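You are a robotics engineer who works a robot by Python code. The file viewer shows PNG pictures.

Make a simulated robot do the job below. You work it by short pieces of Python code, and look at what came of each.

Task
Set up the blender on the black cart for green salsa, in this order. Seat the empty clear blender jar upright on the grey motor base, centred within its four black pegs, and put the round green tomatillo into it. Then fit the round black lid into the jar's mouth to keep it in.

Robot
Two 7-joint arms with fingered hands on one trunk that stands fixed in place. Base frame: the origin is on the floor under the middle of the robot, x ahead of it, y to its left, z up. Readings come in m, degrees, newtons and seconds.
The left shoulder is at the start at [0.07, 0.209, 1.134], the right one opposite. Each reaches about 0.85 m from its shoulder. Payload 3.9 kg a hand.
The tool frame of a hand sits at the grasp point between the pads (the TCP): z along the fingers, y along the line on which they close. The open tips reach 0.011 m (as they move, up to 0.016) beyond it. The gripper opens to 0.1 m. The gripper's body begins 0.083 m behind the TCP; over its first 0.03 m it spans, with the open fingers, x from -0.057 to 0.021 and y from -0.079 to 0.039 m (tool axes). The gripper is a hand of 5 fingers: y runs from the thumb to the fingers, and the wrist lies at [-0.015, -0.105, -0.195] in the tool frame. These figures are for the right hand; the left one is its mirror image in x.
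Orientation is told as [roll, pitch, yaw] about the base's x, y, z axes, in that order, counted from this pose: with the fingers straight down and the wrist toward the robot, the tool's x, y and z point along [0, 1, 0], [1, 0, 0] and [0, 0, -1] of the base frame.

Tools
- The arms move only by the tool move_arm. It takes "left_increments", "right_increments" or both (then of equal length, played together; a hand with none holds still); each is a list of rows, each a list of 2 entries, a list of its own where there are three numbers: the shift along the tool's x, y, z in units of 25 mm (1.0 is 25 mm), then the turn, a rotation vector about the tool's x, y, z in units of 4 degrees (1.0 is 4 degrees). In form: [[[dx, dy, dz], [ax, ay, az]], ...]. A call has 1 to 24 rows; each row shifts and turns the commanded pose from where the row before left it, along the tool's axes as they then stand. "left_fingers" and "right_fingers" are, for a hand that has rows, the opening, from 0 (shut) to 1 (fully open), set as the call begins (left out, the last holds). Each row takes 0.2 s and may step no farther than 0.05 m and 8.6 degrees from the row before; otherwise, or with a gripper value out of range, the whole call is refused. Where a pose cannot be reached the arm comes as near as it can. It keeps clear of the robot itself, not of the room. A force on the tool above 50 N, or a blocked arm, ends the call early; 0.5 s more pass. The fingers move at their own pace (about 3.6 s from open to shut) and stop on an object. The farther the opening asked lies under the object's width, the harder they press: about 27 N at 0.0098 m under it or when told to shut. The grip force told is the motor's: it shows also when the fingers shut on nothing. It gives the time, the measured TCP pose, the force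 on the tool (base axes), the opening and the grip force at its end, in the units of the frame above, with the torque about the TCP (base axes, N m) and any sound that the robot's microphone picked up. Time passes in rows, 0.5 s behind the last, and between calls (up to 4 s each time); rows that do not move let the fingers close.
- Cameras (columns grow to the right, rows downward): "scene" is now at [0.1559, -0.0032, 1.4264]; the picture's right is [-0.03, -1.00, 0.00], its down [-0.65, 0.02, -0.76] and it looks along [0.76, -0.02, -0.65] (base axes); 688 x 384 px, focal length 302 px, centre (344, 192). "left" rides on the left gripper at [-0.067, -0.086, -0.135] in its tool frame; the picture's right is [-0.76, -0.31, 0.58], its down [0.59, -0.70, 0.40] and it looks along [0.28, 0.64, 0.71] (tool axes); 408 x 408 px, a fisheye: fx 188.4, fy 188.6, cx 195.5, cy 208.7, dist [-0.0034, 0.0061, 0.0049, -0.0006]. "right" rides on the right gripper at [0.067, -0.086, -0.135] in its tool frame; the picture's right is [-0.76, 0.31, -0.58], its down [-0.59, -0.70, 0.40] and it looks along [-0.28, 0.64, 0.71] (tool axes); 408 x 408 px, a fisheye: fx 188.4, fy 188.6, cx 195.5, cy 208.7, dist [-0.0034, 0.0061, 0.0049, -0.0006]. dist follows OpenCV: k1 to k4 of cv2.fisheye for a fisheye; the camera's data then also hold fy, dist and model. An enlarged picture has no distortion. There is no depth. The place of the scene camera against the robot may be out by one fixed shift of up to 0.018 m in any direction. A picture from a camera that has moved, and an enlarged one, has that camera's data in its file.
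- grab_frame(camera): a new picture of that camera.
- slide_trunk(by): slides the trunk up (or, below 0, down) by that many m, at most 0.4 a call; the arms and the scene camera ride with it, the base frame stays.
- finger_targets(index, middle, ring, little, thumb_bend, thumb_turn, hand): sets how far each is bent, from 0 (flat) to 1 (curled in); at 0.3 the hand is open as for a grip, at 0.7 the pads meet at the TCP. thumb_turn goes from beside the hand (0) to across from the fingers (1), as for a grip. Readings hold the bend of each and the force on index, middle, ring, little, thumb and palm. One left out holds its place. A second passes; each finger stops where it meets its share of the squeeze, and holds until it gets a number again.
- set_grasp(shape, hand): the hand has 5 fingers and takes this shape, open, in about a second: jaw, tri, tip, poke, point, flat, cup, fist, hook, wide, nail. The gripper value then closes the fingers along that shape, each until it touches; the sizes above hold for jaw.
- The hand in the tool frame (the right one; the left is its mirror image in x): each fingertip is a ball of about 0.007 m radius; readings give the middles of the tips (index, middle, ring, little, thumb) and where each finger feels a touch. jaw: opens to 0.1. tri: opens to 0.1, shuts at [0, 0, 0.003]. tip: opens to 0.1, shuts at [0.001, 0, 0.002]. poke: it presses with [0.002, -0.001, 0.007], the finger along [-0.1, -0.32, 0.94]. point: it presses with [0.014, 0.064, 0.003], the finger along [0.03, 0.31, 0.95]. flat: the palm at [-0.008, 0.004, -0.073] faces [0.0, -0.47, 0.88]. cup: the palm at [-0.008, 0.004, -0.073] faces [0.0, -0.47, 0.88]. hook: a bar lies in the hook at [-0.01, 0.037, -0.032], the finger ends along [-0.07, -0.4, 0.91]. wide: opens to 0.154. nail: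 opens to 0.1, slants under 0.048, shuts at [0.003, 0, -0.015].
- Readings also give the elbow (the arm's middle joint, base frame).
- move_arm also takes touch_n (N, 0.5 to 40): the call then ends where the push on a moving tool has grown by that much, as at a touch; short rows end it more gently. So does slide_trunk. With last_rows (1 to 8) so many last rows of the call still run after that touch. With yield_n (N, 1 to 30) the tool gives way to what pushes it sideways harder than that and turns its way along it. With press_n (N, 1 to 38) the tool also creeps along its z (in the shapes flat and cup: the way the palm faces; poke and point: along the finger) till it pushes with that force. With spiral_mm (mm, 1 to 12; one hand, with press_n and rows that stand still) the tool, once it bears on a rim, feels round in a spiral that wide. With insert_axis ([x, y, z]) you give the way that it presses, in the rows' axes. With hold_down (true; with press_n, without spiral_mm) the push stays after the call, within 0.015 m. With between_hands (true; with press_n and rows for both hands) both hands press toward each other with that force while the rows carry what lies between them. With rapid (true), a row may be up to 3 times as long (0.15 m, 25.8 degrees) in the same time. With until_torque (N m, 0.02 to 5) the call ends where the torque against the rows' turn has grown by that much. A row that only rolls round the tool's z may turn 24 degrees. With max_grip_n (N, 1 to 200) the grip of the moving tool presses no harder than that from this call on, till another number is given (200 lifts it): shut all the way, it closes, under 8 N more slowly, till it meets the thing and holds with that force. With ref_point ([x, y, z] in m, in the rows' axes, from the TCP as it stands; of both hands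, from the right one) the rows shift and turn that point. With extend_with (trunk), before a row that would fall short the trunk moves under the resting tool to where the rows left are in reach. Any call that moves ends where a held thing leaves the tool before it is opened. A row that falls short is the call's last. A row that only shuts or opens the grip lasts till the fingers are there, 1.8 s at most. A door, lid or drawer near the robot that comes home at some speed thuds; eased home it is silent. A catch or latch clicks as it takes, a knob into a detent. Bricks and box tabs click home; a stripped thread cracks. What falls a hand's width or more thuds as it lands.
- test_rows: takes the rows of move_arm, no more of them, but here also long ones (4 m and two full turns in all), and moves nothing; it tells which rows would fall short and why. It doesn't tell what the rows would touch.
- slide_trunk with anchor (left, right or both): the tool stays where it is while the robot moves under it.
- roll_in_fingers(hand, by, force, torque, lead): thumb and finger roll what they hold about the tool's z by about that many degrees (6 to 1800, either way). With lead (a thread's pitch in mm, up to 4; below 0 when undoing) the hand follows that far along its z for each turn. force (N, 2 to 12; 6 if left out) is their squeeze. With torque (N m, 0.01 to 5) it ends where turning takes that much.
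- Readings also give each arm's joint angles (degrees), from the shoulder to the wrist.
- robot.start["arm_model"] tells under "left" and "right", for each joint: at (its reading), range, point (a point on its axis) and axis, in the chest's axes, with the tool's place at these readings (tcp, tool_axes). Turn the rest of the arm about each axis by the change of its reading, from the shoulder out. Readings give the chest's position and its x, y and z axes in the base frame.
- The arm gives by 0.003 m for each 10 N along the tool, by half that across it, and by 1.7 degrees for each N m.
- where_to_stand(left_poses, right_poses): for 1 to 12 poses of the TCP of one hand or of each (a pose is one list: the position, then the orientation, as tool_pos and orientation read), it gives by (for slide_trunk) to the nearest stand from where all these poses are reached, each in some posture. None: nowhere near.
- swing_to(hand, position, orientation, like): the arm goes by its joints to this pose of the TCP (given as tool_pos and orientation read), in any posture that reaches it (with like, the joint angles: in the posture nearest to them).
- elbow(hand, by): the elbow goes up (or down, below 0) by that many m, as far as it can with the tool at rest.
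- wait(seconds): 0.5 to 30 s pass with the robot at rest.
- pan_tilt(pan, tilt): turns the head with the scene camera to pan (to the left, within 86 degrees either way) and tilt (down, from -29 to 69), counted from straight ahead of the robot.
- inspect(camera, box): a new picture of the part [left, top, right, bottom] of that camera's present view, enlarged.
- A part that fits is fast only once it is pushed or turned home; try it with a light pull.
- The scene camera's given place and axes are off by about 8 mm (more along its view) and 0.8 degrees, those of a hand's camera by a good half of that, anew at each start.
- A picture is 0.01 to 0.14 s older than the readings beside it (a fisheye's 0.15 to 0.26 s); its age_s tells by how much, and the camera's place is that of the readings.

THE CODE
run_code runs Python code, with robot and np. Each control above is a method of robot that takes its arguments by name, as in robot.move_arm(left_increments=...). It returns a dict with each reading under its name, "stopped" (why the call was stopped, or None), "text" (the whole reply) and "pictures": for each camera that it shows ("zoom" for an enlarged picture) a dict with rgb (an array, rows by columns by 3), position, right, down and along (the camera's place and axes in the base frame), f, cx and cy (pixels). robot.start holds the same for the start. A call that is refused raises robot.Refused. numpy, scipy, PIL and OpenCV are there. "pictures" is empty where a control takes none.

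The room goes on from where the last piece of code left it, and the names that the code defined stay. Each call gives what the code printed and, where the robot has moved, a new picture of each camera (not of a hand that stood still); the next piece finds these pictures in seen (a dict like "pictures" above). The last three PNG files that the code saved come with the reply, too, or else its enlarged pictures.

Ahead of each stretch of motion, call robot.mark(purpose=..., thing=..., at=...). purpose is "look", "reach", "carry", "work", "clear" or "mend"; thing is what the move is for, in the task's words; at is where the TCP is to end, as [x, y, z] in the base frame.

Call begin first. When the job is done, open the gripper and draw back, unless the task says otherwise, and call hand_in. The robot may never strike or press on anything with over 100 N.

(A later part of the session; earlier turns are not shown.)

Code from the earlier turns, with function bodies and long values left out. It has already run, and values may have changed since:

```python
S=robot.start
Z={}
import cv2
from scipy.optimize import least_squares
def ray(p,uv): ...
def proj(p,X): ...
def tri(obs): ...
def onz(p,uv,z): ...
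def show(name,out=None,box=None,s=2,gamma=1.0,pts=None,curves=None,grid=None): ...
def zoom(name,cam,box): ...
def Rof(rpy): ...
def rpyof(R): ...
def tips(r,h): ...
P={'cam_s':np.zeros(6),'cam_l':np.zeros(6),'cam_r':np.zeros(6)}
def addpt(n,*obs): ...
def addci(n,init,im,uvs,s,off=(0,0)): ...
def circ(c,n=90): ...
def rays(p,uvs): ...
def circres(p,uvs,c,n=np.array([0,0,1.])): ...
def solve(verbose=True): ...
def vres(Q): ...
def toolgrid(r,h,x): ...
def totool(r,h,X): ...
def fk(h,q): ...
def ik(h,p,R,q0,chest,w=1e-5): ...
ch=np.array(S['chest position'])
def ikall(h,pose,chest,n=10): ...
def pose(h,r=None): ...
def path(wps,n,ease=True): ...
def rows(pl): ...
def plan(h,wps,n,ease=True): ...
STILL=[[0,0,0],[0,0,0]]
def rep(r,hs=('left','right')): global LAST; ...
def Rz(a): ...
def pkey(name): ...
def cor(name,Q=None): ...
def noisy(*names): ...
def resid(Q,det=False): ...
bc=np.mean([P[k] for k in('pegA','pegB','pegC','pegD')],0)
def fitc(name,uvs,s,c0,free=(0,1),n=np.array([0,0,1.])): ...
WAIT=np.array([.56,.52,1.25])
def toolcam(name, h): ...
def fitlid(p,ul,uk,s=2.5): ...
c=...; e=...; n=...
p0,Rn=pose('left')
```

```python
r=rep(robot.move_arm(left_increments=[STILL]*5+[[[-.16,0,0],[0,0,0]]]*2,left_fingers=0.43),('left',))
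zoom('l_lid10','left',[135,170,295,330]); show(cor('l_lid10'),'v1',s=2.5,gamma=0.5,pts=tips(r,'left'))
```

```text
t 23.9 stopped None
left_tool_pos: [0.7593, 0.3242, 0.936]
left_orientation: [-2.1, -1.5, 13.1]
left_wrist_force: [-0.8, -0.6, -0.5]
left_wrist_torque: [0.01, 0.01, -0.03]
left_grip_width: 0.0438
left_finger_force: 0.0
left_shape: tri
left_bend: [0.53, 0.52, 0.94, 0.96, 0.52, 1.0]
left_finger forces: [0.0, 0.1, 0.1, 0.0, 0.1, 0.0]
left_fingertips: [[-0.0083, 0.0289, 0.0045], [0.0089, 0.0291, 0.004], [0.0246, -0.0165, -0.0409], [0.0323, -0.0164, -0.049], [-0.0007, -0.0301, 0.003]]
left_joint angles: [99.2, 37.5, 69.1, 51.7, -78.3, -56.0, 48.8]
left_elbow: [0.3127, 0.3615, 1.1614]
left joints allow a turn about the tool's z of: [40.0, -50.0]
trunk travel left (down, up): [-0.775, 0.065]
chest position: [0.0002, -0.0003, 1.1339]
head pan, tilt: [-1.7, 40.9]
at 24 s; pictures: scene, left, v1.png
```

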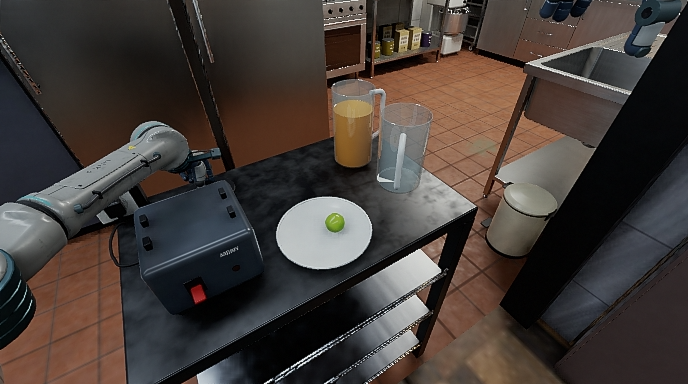

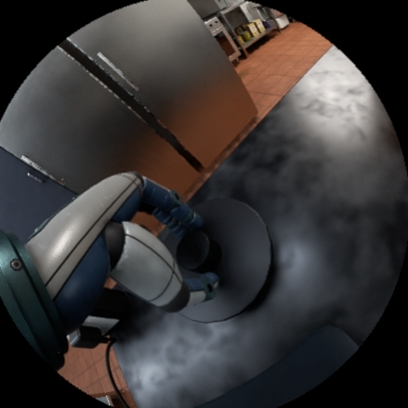

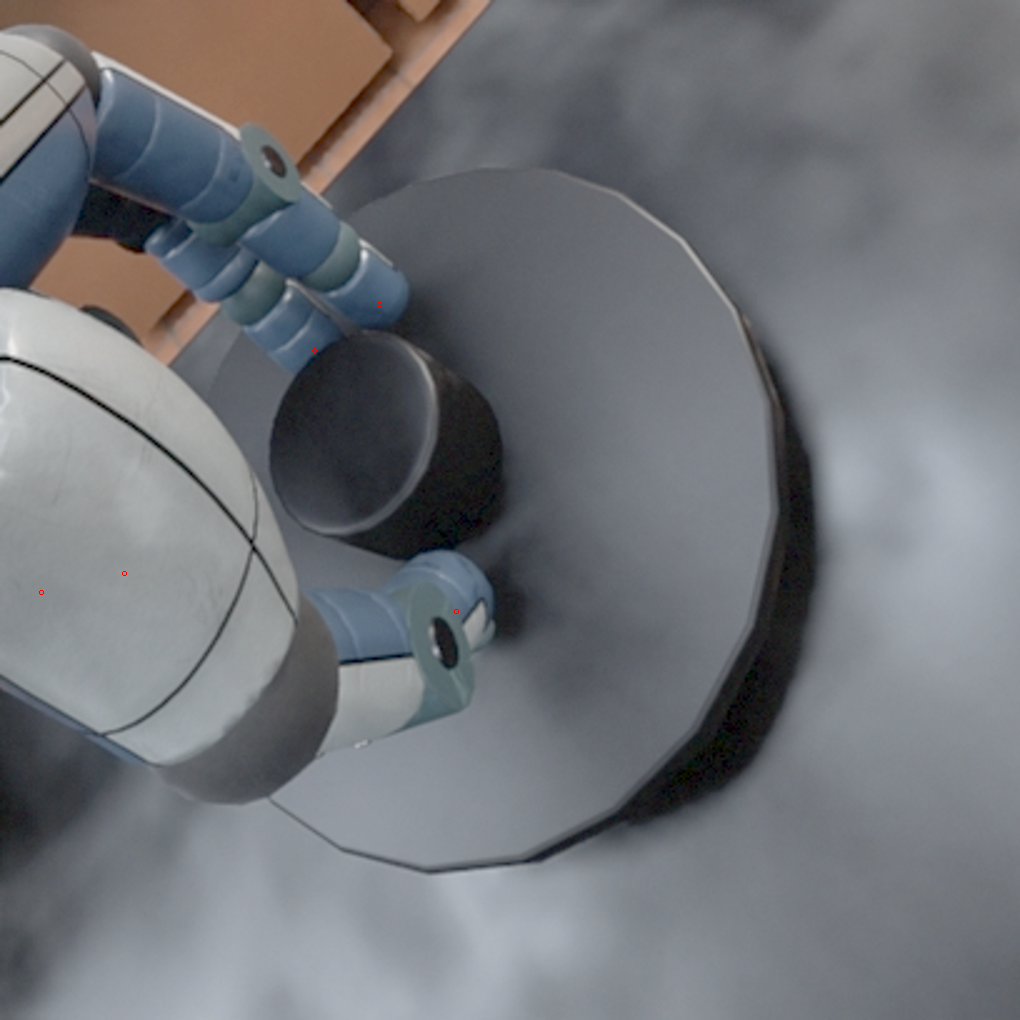

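```python
c,n,e=fitlid(toolcam('l_lid10','left'),[(210,395),(360,208),(412,182),(480,168),(555,171),(620,196),(682,241),(737,310),(772,402),(775,510),(754,622),(700,730),(618,812),(525,857),(430,868),(343,846)],[(269,455),(285,395),(325,348),(375,331),(418,355),(438,410),(424,465),(385,515),(335,536),(290,515)])
print(c,n,e)
dx=float(np.clip(c[0]-0.0025,-.003,0))
r=rep(robot.move_arm(left_increments=[[[dx/.025,0,0],[0,0,0]]]+[STILL]*8,left_fingers=0.0,max_grip_n=12),('left',))
zoom('l_lid11','left',[135,170,295,330]); show(cor('l_lid11'),'v1',s=2.5,gamma=0.5,pts=tips(r,'left'))
```

```text
[ 0.0007 -0.0014  0.0143] [-0.0226  0.0324 -0.9992] 3.905867162258948
t 26.2 stopped None
left_tool_pos: [0.7606, 0.3223, 0.9366]
left_orientation: [-2.1, -1.5, 13.1]
left_wrist_force: [0.4, -0.5, 0.1]
left_mean force: [0.1, 0.03, 0.4]
left_wrist_torque: [-0.01, 0.02, 0.0]
left_grip_width: 0.0268
left_finger_force: 10.5
left_shape: tri
left_bend: [0.62, 0.59, 1.0, 1.0, 0.58, 1.0]
left_finger forces: [4.4, 6.2, 0.0, 0.1, 10.8, 0.1]
left_fingertips: [[-0.0083, 0.0171, 0.0037], [0.0103, 0.0209, 0.0038], [0.0232, -0.0195, -0.0542], [0.0323, -0.0172, -0.0619], [0.0002, -0.0229, 0.0041]]
left_touch: [[-0.0072, 0.0139, 0.0033], [0.0075, 0.016, 0.0043], -, -, [0.0007, -0.0179, 0.0025]]
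left_joint angles: [99.2, 37.1, 69.1, 51.5, -78.3, -56.1, 48.9]
left_elbow: [0.3136, 0.363, 1.1609]
left joints allow a turn about the tool's z of: [40.0, -50.0]
trunk travel left (down, up): [-0.775, 0.065]
chest position: [0.0002, -0.0003, 1.1339]
head pan, tilt: [-1.7, 40.9]
at 26 s; pictures: scene, left, v1.png
```

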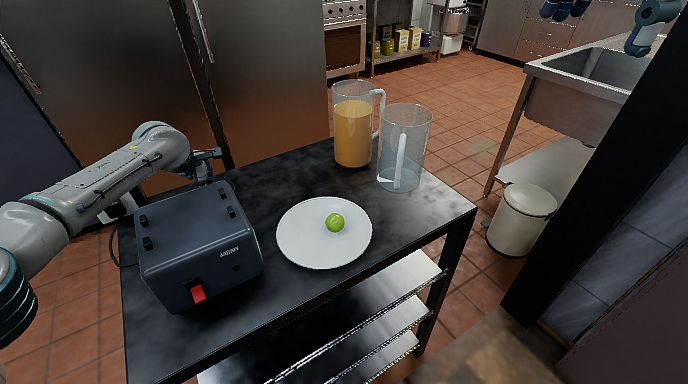

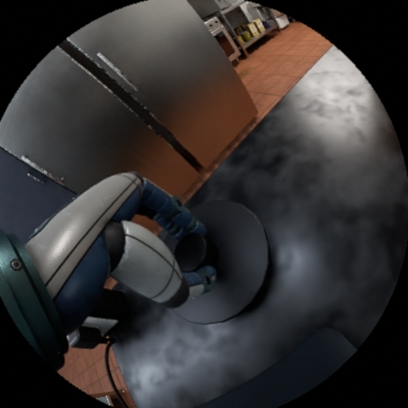

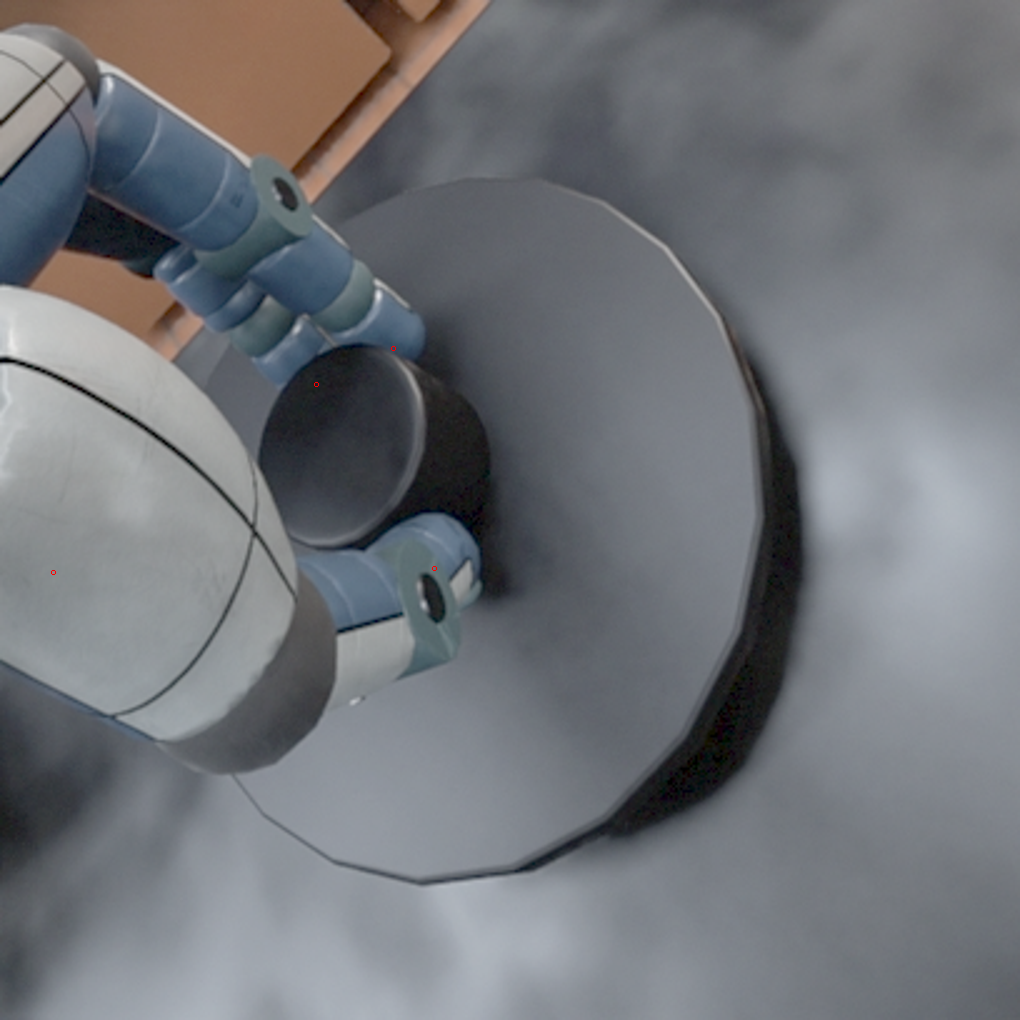

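```python
def onx(p,uv,x):
    o,d=ray(p,uv);return o+d*(x-o[0])/d[0]
for nm,pip,dip,tip,tip2 in [('l_f',(692,462),(775,572),(830,598),None),('l_lid1',(103,15),(175,112),(208,142),(342,680)),('l_lid10',(272,161),(330,255),(375,297),(444,643)),('l_lid11',(285,193),(343,295),(392,337),(432,598))]:
    p=toolcam(nm,'left');xs=(-.0146,-.0055,-.0058) if nm=='l_f' else (-.0158,-.0075,-.008)
    print(nm,onx(p,np.array(pip)/2.5,xs[0]),onx(p,np.array(dip)/2.5,xs[1]),onx(p,np.array(tip)/2.5,xs[2]),None if tip2 is None else onx(p,np.array(tip2)/2.5,-.0112))
JC=P['rim0'][:3].copy();print(JC,bc)
def jarpose(c,yaw,pitch=-27,dep=.036,lat=.008):
    f=np.array([np.cos(np.radians(yaw)),np.sin(np.radians(yaw)),0]);l=np.array([-f[1],f[0],0])
    return c-f*.0582+l*lat-[0,0,dep],Rof((0,pitch,yaw))
pj,Rj=jarpose(JC,32)
seat=np.r_[bc[:2],bc[2]-.014+.196]
for y in (55,65,77):
    ps,Rs=jarpose(seat,y)
    rw=rows([pose('right'),(pj+[0,0,.08],Rj),(pj,Rj),(pj+[-.02,0,.1],Rj),((pj+ps)/2+[-.03,0,.12],Rof((0,-27,(32+y)/2))),(ps+[0,0,.04],Rs),(ps,Rs),(ps+[0,0,.09],Rs)])
    print(y,ps,robot.test_rows(right_increments=rw)['text'][:300])
p0,Rn=pose('left')
for W,y in [([.56,.52,1.28],0),([.58,.50,1.29],-5),([.55,.48,1.3],-10)]:
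    R=Rz(y-13)@Rn
    rw=rows([(p0,Rn),(p0+[-.01,0,.15],Rn),(np.array(W),R),(seat+[0,0,.06],Rz(-5)@Rn),(seat+[0,0,.02],Rz(-5)@Rn)])
    q,e,el=ik('left',np.array(W),R,np.array(S['left_joint angles']),ch)
    print(W,robot.test_rows(left_increments=rw)['text'][:100],q.round(),el,W+R@np.array([-.067,-.086,-.135]))
```

```text
l_f [-0.0146  0.046  -0.035 ] [-0.0055  0.0549 -0.0093] [-0.0058  0.0563  0.0005] None
l_lid1 [-0.0158  0.0396 -0.0325] [-0.0075  0.0417 -0.0046] [-0.008   0.0379  0.0019] [-0.0112 -0.0506 -0.0243]
l_lid10 [-0.0158  0.0387 -0.0324] [-0.0075  0.0352 -0.0073] [-0.008   0.0289  0.0039] [-0.0112 -0.044  -0.0246]
l_lid11 [-0.0158  0.0308 -0.032 ] [-0.0075  0.0244 -0.0083] [-0.008   0.0188  0.0041] [-0.0112 -0.038  -0.0234]
[ 0.7912 -0.1752  1.1011] [0.5382 0.2607 1.0542]
55 [0.4983 0.2177 1.2002] every row is in reach
right fingertips at the last pose, as now bent (base frame): [[0.522, 0.261, 1.316], [0.538, 0.254, 1.313], [0.55, 0.243, 1.317], [0.555, 0.223, 1.333], [0.469, 0.176, 1.262]]
65 [0.5064 0.2114 1.2002] every row is in reach
right fingertips at the last pose, as now bent (base frame): [[0.522, 0.258, 1.316], [0.539, 0.254, 1.313], [0.553, 0.245, 1.317], [0.561, 0.227, 1.333], [0.485, 0.165, 1.262]]
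77 [0.5173 0.2058 1.2002] every row is in reach
right fingertips at the last pose, as now bent (base frame): [[0.523, 0.254, 1.316], [0.54, 0.254, 1.313], [0.556, 0.248, 1.316], [0.568, 0.232, 1.333], [0.506, 0.156, 1.262]]
[0.56, 0.52, 1.28] every row is in reach
left fingertips at the last pose, as now bent (base frame): [[0.559, 0.255, 1. [ 142.   53.   67.   40.  -40. -107.   20.] [0.1995 0.423  1.2775] [0.4705 0.4578 1.4151]
[0.58, 0.5, 1.29] every row is in reach
left fingertips at the last pose, as now bent (base frame): [[0.559, 0.255, 1. [ 137.   44.   68.   26.  -33. -110.   13.] [0.2319 0.3898 1.29  ] [0.4855 0.4459 1.4251]
[0.55, 0.48, 1.3] every row is in reach
left fingertips at the last pose, as now bent (base frame): [[0.559, 0.255, 1. [ 142.   53.   71.   41.  -34. -114.   19.] [0.1993 0.4197 1.2824] [0.4511 0.4343 1.4351]
at 26 s; pictures: scene
```

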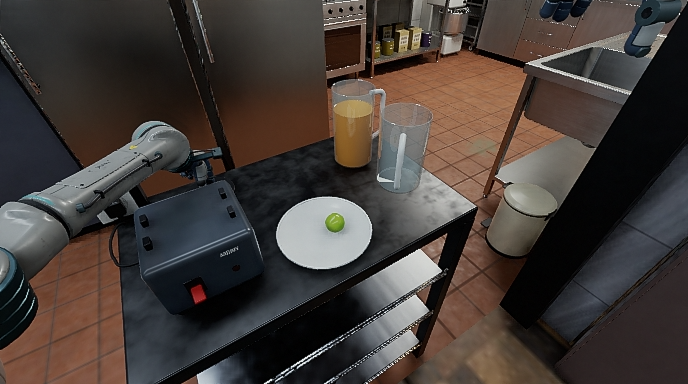

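```python
p0,Rn=pose('left');RLG=Rn
WAIT=np.array([.53,.47,1.29]);RW=Rz(-18)@Rn
pj,Rj=jarpose(JC,32,-23)
lw=plan('left',[(p0+[-.012,0.003,.12],Rn),(np.array([.66,.38,1.19]),Rz(-8)@Rn),(WAIT,RW)],22)
rw=plan('right',[(np.array([.66,-.21,1.26]),Rof((0,-16,22))),(pj+[0,0,.08],Rj)],22)
t=robot.test_rows(left_increments=lw,right_increments=rw)['text'];print(t[:200])
if t.startswith('every row'):
    robot.mark(purpose='reach',thing='empty clear blender jar',at=pj.tolist())
    r=rep(robot.move_arm(left_increments=lw,right_increments=rw,right_fingers=0.8))
    H3=r
```

```text
every row is in reach
left fingertips at the last pose, as now bent (base frame): [[0.548, 0.46, 1.287], [0.553, 0.477, 1.287], [0.512, 0.496, 1.343], [0.516, 0.505, 1.351], [0.508, 0.471, 1.287]]
rig
t 31.1 stopped None
left_tool_pos: [0.5301, 0.4698, 1.2915]
left_orientation: [-2.2, -0.9, -4.8]
left_wrist_force: [0.0, -0.1, -0.2]
left_wrist_torque: [-0.01, 0.02, 0.02]
left_grip_width: 0.0264
left_finger_force: 12.8
left_shape: tri
left_bend: [0.62, 0.59, 1.0, 1.0, 0.58, 1.0]
left_finger forces: [4.7, 7.2, 0.1, 0.1, 11.8, 0.1]
left_fingertips: [[-0.0088, 0.0184, 0.0037], [0.0103, 0.0209, 0.0038], [0.0232, -0.0201, -0.0547], [0.0323, -0.0172, -0.0619], [0.0002, -0.0229, 0.0041]]
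left_touch: [[-0.0065, 0.0136, 0.0044], [0.007, 0.0157, 0.0042], -, -, [0.0015, -0.0182, 0.0035]]
left_joint angles: [140.0, 61.2, 81.0, 57.3, -42.1, -116.8, 32.8]
left_elbow: [0.1788, 0.4438, 1.2553]
right_tool_pos: [0.7372, -0.2011, 1.1462]
right_orientation: [0.1, -22.8, 31.6]
right_wrist_force: [-0.6, -0.5, 0.2]
right_wrist_torque: [0.01, -0.02, -0.03]
right_grip_width: 0.0797
right_finger_force: 0.0
right_shape: jaw
right_bend: [0.38, 0.38, 0.38, 0.38, 0.38, 0.99]
right_finger forces: [0.0, 0.1, 0.0, 0.0, 0.0, 0.1]
right_fingertips: [[0.0066, 0.0463, 0.0034], [-0.0115, 0.0466, 0.0038], [-0.0274, 0.0469, 0.0011], [-0.0424, 0.0467, -0.017], [0.0005, -0.0469, 0.0031]]
right_joint angles: [91.1, 43.0, 115.6, 65.7, 73.3, 65.1, 150.1]
right_elbow: [0.3, -0.3861, 1.1509]
left joints allow a turn about the tool's z of: [30.0, -110.0]
right joints allow a turn about the tool's z of: [10.0, -40.0]
trunk travel left (down, up): [-0.775, 0.065]
chest position: [0.0002, -0.0002, 1.134]
head pan, tilt: [-1.7, 40.9]
at 31 s; pictures: scene, right, left
```

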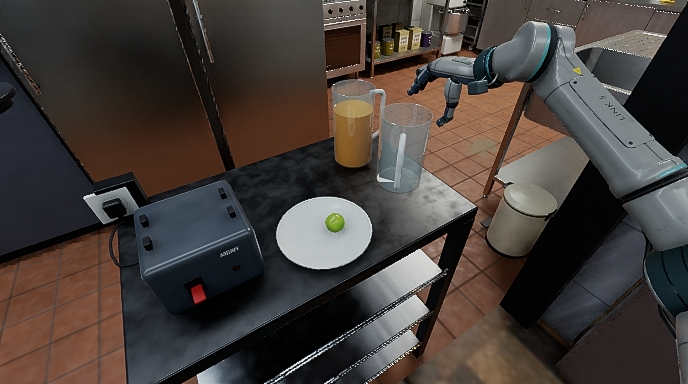

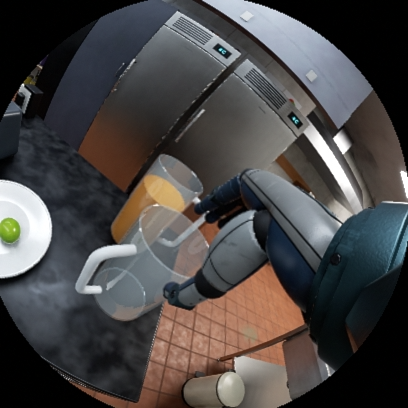

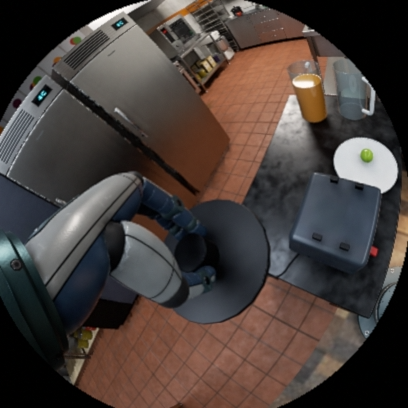

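```python
zoom('r_jar3','right',[70,180,230,330]); show(cor('r_jar3'),'v1',s=2.5,gamma=0.8,pts=list(tips(H3,'right'))+[P['h_top']],curves=[circ(P['rim0'],40),circ(P['bot0'],40)])
zoom('l_pegs3','left',[290,165,385,262]); show(cor('l_pegs3'),'v2',s=2.5,gamma=0.6,pts=[P[k] for k in('pegA','pegB','pegC','pegD','tom')])
zoom('l_lid12','left',[135,170,295,330]); show(cor('l_lid12'),'v3',s=2.5,gamma=0.5)
```

```text
at 31 s; pictures: v1.png, v2.png, v3.png
```

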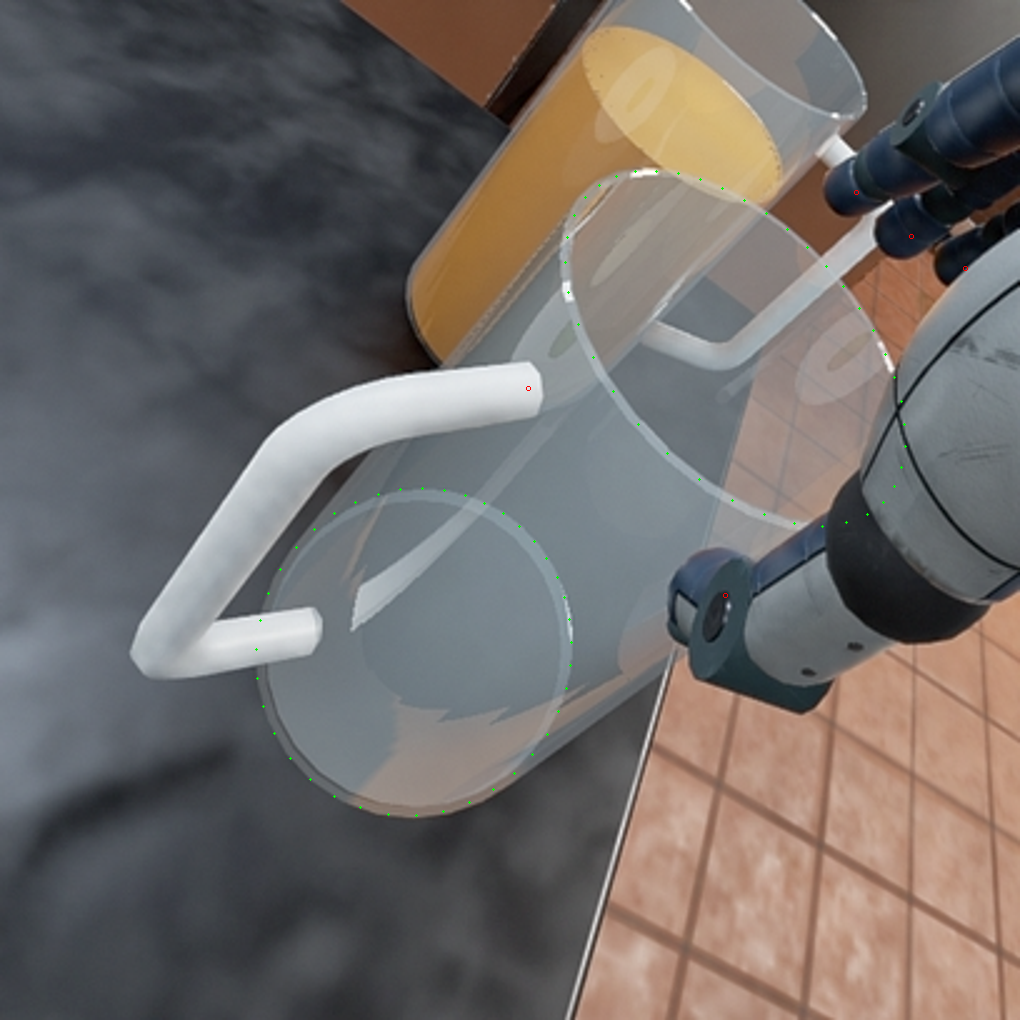

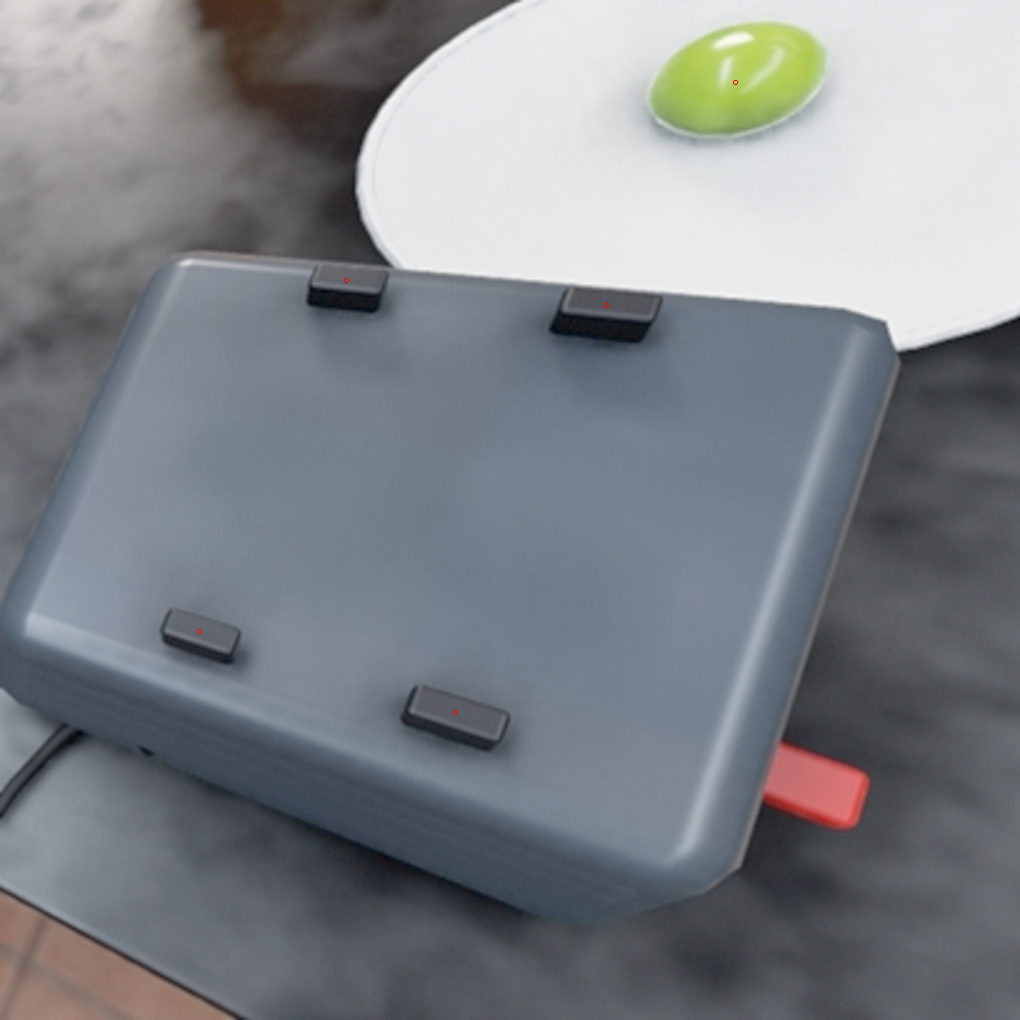

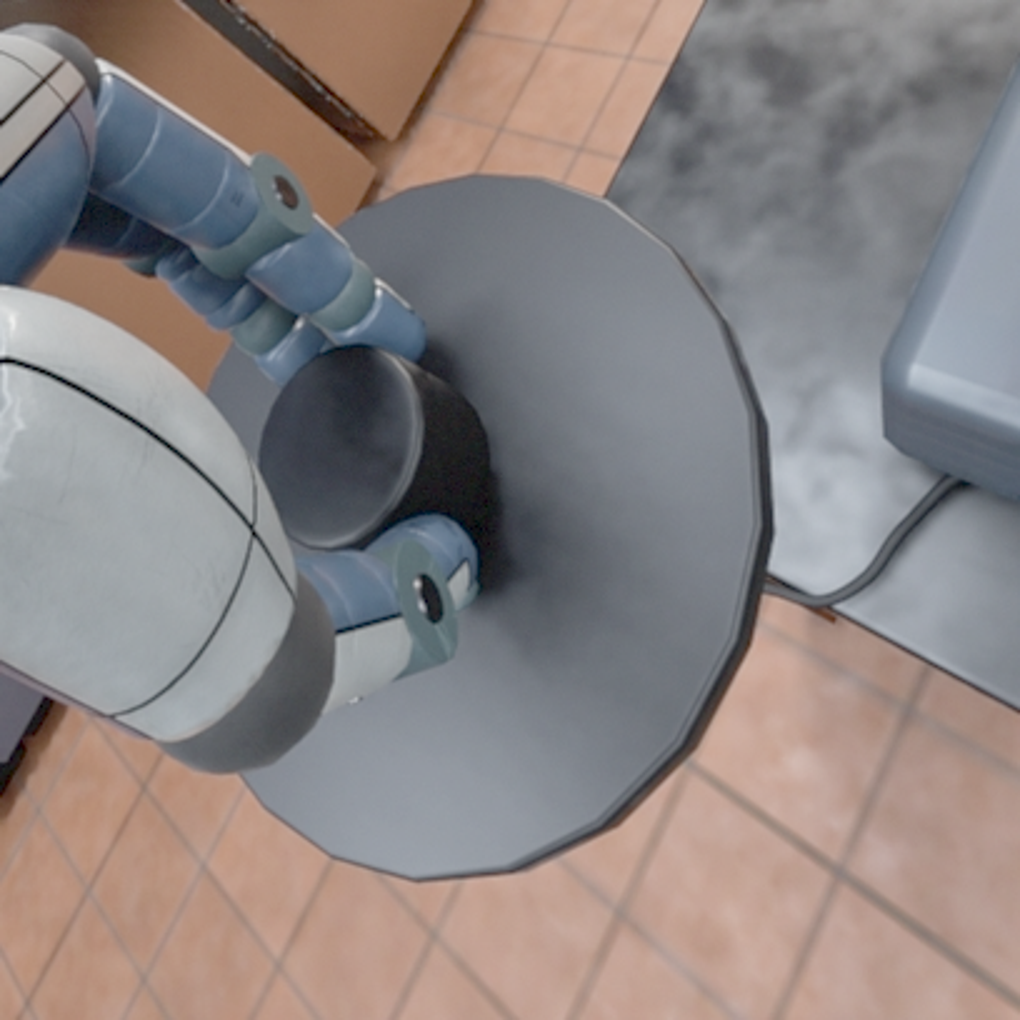

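```python
robot.mark(purpose='reach',thing='empty clear blender jar',at=pj.tolist())
r=rep(robot.move_arm(right_increments=plan('right',[(pj,Rj)],9),max_grip_n=14),('right',))
H4=r
zoom('r_jar4','right',[60,130,260,330]); show(cor('r_jar4'),'v1',s=2.5,gamma=0.8,pts=list(tips(r,'right'))+[P['h_top']],curves=[circ(P['rim0'],40),circ(P['bot0'],40)])
zoom('s_jar4','scene',[360,90,500,200]); show(cor('s_jar4'),'v2',s=2,gamma=0.8,pts=list(tips(r,'right')))
```

```text
t 33.3 stopped None
right_tool_pos: [0.7371, -0.1989, 1.0645]
right_orientation: [-0.3, -23.2, 32.3]
right_wrist_force: [0.0, 1.0, -0.2]
right_wrist_torque: [-0.04, 0.02, 0.0]
right_grip_width: 0.0797
right_finger_force: 0.0
right_shape: jaw
right_bend: [0.38, 0.38, 0.38, 0.38, 0.38, 0.99]
right_finger forces: [0.0, 0.0, 0.1, 0.0, 0.0, 0.0]
right_fingertips: [[0.0066, 0.0463, 0.0034], [-0.0115, 0.0466, 0.0038], [-0.0274, 0.0469, 0.0011], [-0.0424, 0.0467, -0.017], [0.0005, -0.0469, 0.0031]]
right_joint angles: [81.3, 46.6, 115.9, 71.9, 74.9, 55.0, 152.2]
right_elbow: [0.287, -0.4, 1.1159]
right joints allow a turn about the tool's z of: [10.0, -40.0]
trunk travel left (down, up): [-0.775, 0.065]
chest position: [0.0003, -0.0003, 1.134]
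head pan, tilt: [-1.7, 40.9]
at 33 s; pictures: scene, right, v1.png, v2.png
```

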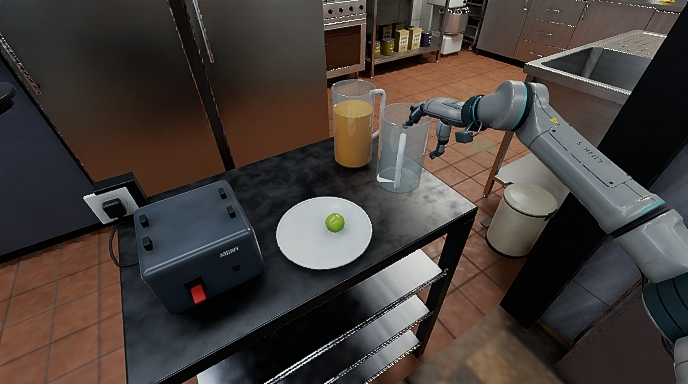

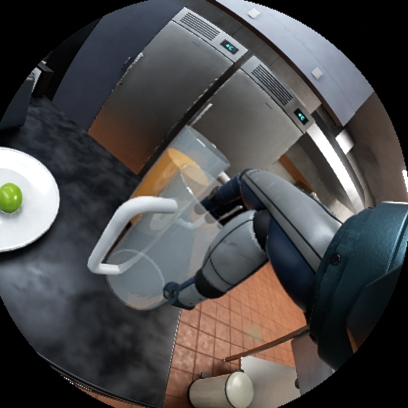

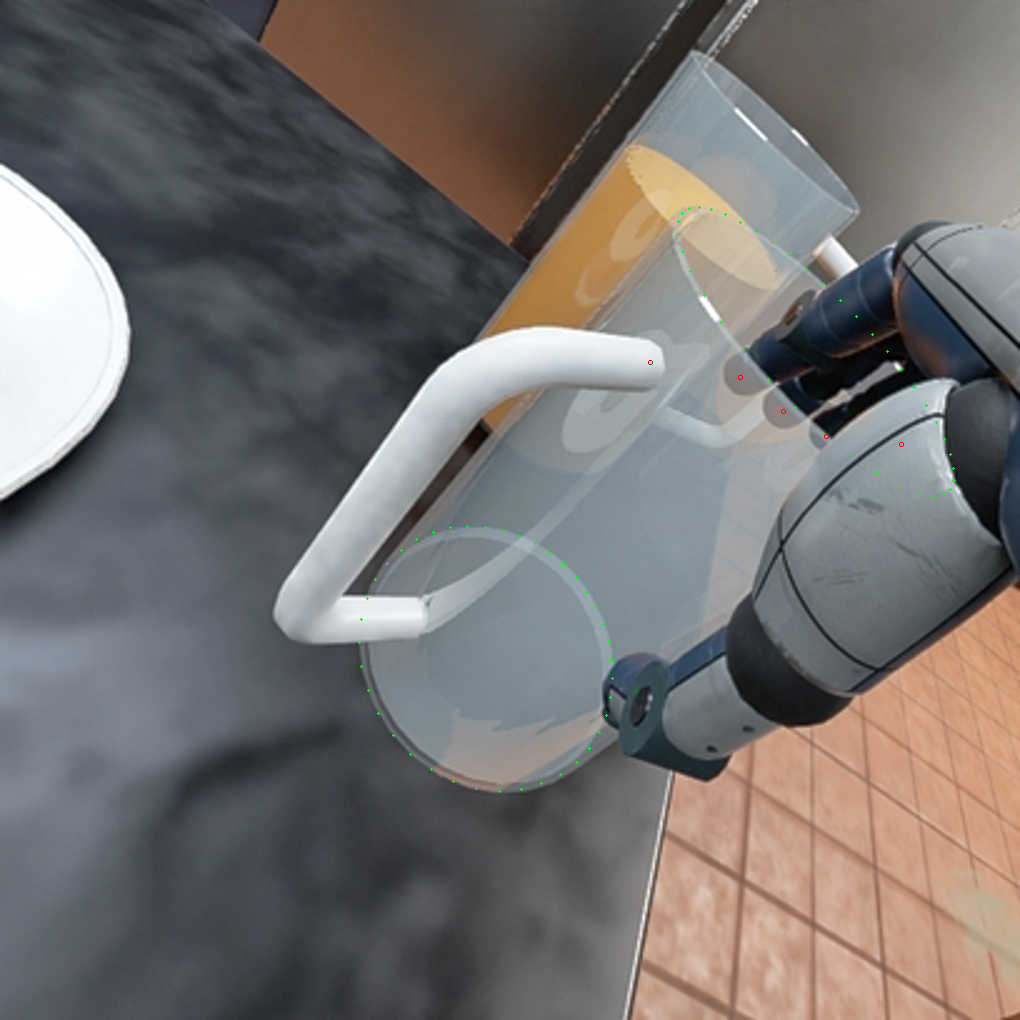

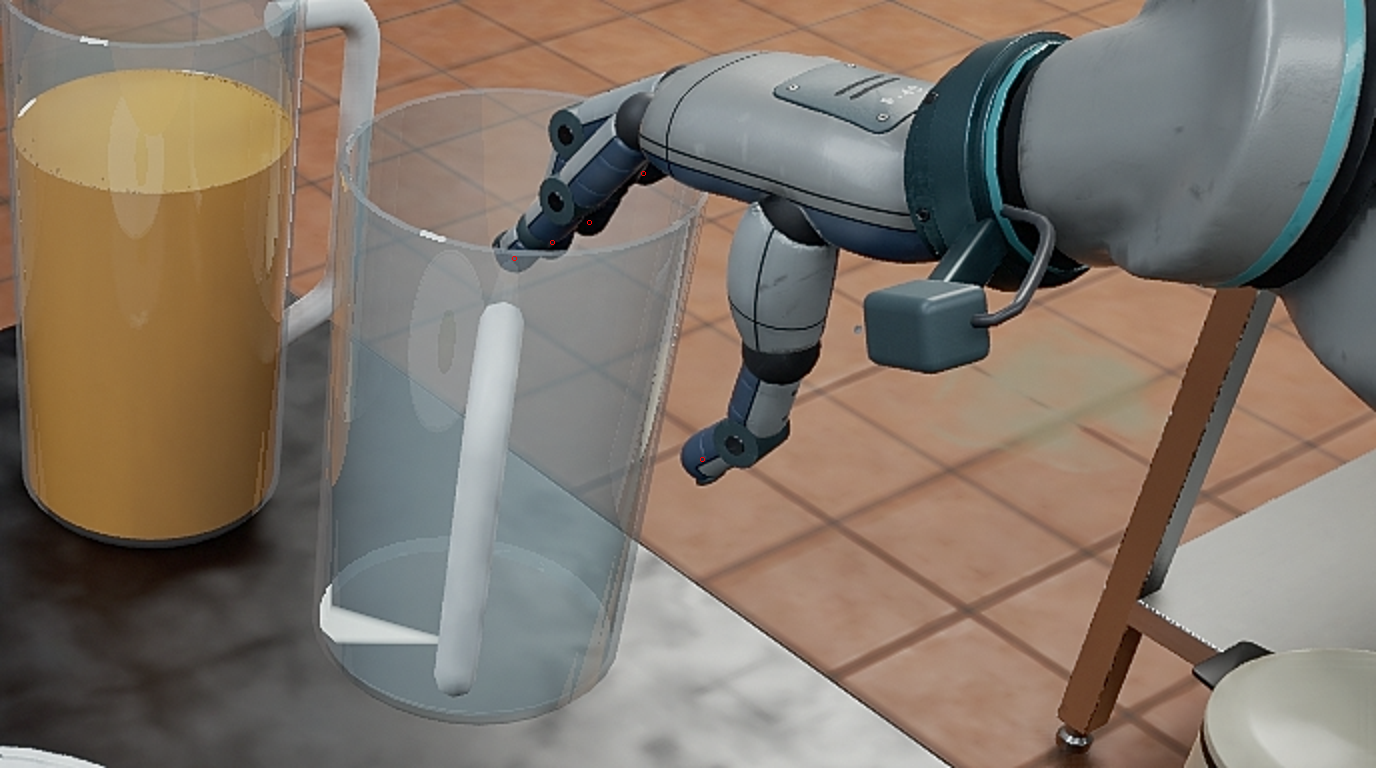

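```python
r=rep(robot.finger_targets(index=.61,middle=.61,ring=.6,thumb_bend=.62,hand='right'),('right',))
if max(r['right_finger forces'])<1.0:
    r=rep(robot.finger_targets(index=.78,middle=.78,ring=.76,thumb_bend=.78,hand='right'),('right',))
zoom('r_jar5','right',[60,130,260,330]); show(cor('r_jar5'),'v1',s=2.5,gamma=0.8,pts=list(tips(r,'right'))+[P['h_top']],curves=[circ(P['rim0'],40),circ(P['bot0'],40)])
zoom('s_jar5','scene',[360,90,500,200]); show(cor('s_jar5'),'v2',s=2,gamma=0.8,pts=list(tips(r,'right')),curves=[circ(P['rim0'],40),circ(P['bot0'],40)])
```

```text
t 34.6 stopped None
right_tool_pos: [0.7372, -0.1984, 1.0648]
right_orientation: [-0.3, -23.2, 32.3]
right_wrist_force: [1.2, -0.2, 0.2]
right_mean force: [0.02, -0.05, -0.22]
right_wrist_torque: [-0.01, 0.02, -0.01]
right_grip_width: 0.028
right_finger_force: 0.2
right_shape: fingers
right_bend: [0.57, 0.57, 0.6, 0.38, 0.62, 0.99]
right_finger forces: [1.1, 0.1, 0.0, 0.0, 0.0, 0.0]
right_fingertips: [[0.0061, 0.021, 0.0041], [-0.0108, 0.0231, 0.0052], [-0.0281, 0.0206, 0.0002], [-0.0443, 0.0465, -0.0171], [0.0029, -0.0215, 0.0046]]
right_touch: [[0.011, 0.0171, -0.0303], -, -, -, -]
right_joint angles: [81.3, 46.6, 115.9, 71.9, 74.9, 55.1, 152.2]
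right_elbow: [0.287, -0.4, 1.1159]
trunk travel left (down, up): [-0.775, 0.065]
chest position: [0.0004, -0.0001, 1.134]
head pan, tilt: [-1.7, 40.9]
at 35 s; pictures: scene, right, v1.png, v2.png
```

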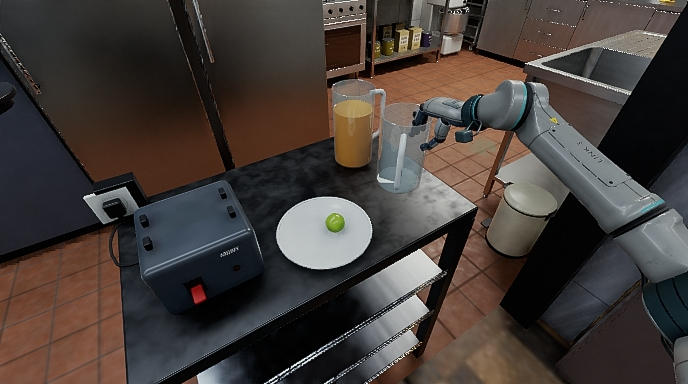

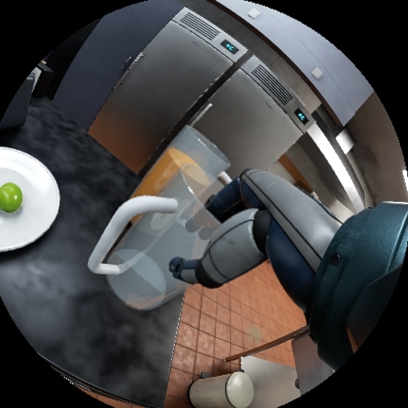

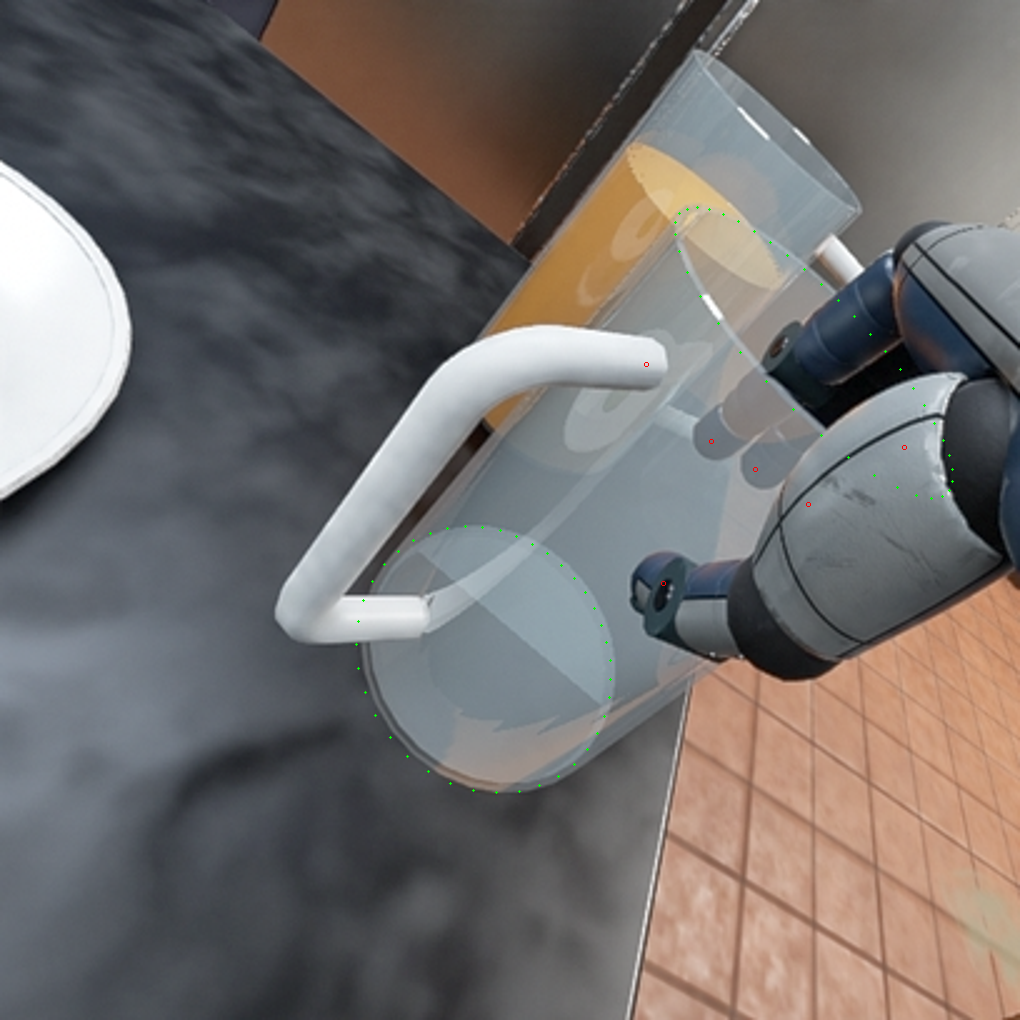

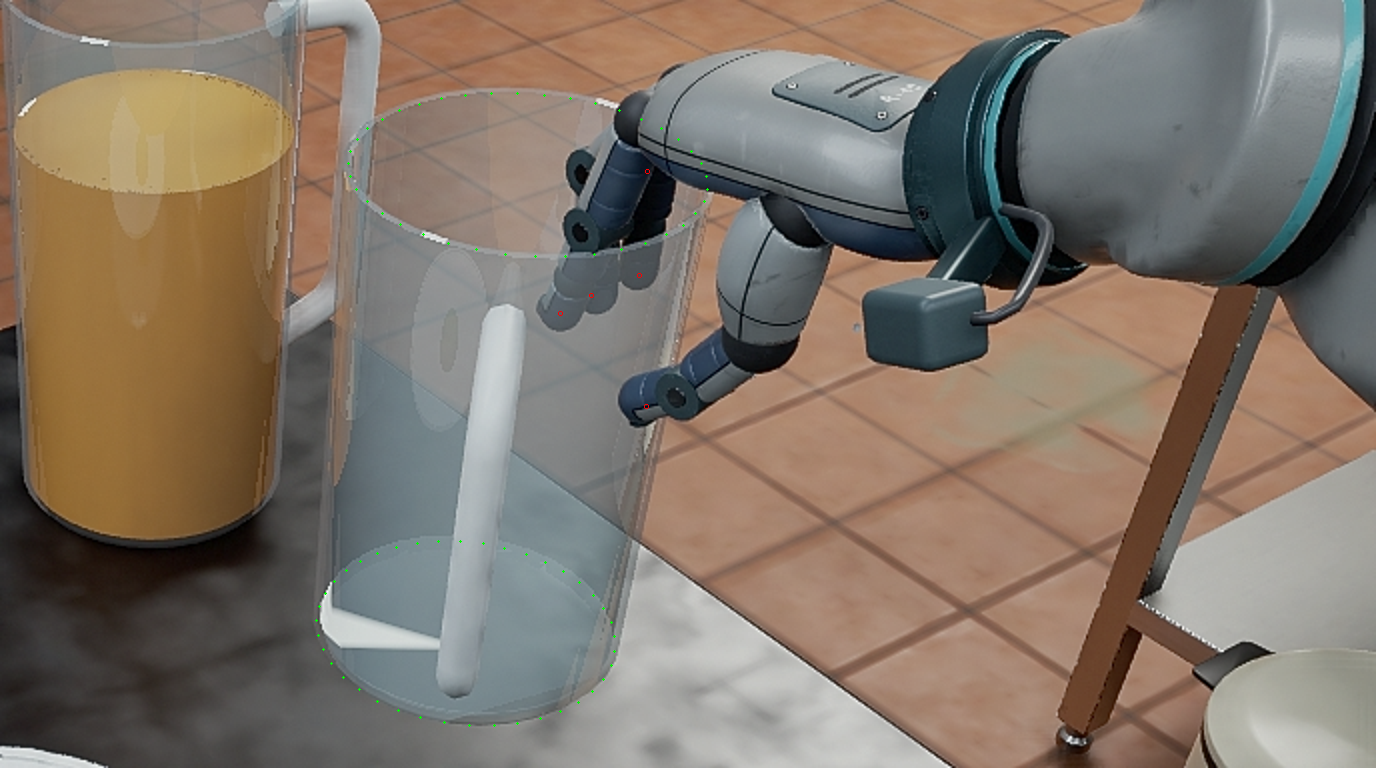

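```python
p0,R_=pose('right')
Rj=Rof((0,-14,32));pj2=p0+np.array([.0005,.0003,0])
for y in (55,65):
    ps,Rs=jarpose(seat,y,-14)
    rw=rows([pose('right'),(pj2,Rj),(pj+[-.02,0,.1],Rj),((pj+ps)/2+[-.03,0,.12],Rof((0,-14,(32+y)/2))),(ps+[0,0,.04],Rs),(ps,Rs),(ps+[0,0,.08],Rs)])
    t=robot.test_rows(right_increments=rw)['text'];print(y,t[:300])
if t.startswith('every row'):
    r=rep(robot.move_arm(right_increments=plan('right',[(pj2,Rj)],4)),('right',))
    r=rep(robot.finger_targets(index=.78,middle=.78,ring=.76,thumb_bend=.78,hand='right'),('right',))
    zoom('r_jar5','right',[60,130,260,330]); show(cor('r_jar5'),'v1',s=2.5,gamma=0.8,pts=list(tips(r,'right'))+[P['h_top']],curves=[circ(P['rim0'],40),circ(P['bot0'],40)])
    zoom('s_jar5','scene',[360,90,500,200]); show(cor('s_jar5'),'v2',s=2,gamma=0.8,pts=list(tips(r,'right')),curves=[circ(P['rim0'],40),circ(P['bot0'],40)])
```

```text
55 every row is in reach
right fingertips at the last pose, as now bent (base frame): [[0.505, 0.237, 1.283], [0.519, 0.227, 1.283], [0.533, 0.217, 1.287], [0.558, 0.225, 1.309], [0.484, 0.204, 1.273]]
65 every row is in reach
right fingertips at the last pose, as now bent (base frame): [[0.509, 0.231, 1.283], [0.525, 0.224, 1.283], [0.54, 0.217, 1.287], [0.564, 0.229, 1.309], [0.495, 0.195, 1.273]]
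t 35.8 stopped None
right_tool_pos: [0.7371, -0.1986, 1.0648]
right_orientation: [0.1, -14.4, 32.1]
right_wrist_force: [-0.1, 0.9, 0.5]
right_wrist_torque: [-0.02, -0.03, -0.04]
right_grip_width: 0.0241
right_finger_force: 0.0
right_shape: fingers
right_bend: [0.58, 0.61, 0.6, 0.38, 0.62, 0.99]
right_finger forces: [0.1, 0.1, 0.0, 0.0, 0.0, 0.0]
right_fingertips: [[0.0063, 0.0203, 0.0044], [-0.0106, 0.019, 0.0041], [-0.0278, 0.0199, -0.0003], [-0.0443, 0.0465, -0.0171], [0.0047, -0.0195, 0.0032]]
right_joint angles: [88.0, 41.3, 110.9, 63.7, 72.4, 66.2, 148.7]
right_elbow: [0.3045, -0.3763, 1.1357]
right joints allow a turn about the tool's z of: [10.0, -30.0]
trunk travel left (down, up): [-0.775, 0.065]
chest position: [0.0003, -0.0001, 1.134]
head pan, tilt: [-1.7, 40.9]
t 36.9 stopped None
right_tool_pos: [0.737, -0.1991, 1.0651]
right_orientation: [0.5, -13.5, 32.0]
right_wrist_force: [-1.1, 0.7, -0.3]
right_mean force: [-0.27, -0.04, 0.06]
right_wrist_torque: [-0.06, 0.33, 0.0]
right_grip_width: 0.0012
right_finger_force: 14.9
right_shape: fingers
right_bend: [0.67, 0.72, 0.72, 0.38, 0.72, 1.0]
right_finger forces: [9.3, 4.1, 1.1, 0.1, 15.6, 0.1]
right_fingertips: [[0.0071, 0.011, 0.0029], [-0.0113, 0.0042, -0.0009], [-0.0273, 0.0068, -0.0026], [-0.0443, 0.0465, -0.0171], [0.0061, -0.0056, 0.0008]]
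right_touch: [[0.0123, 0.0109, -0.0222], [-0.0102, -0.0002, -0.0017], [-0.0296, 0.0008, -0.0043], -, [0.0042, -0.0019, 0.0022]]
right_joint angles: [88.4, 40.8, 110.5, 62.9, 72.5, 67.2, 148.4]
right_elbow: [0.3047, -0.3783, 1.136]
trunk travel left (down, up): [-0.775, 0.065]
chest position: [0.0003, -0.0001, 1.134]
head pan, tilt: [-1.7, 40.9]
at 37 s; pictures: scene, right, v1.png, v2.png
```

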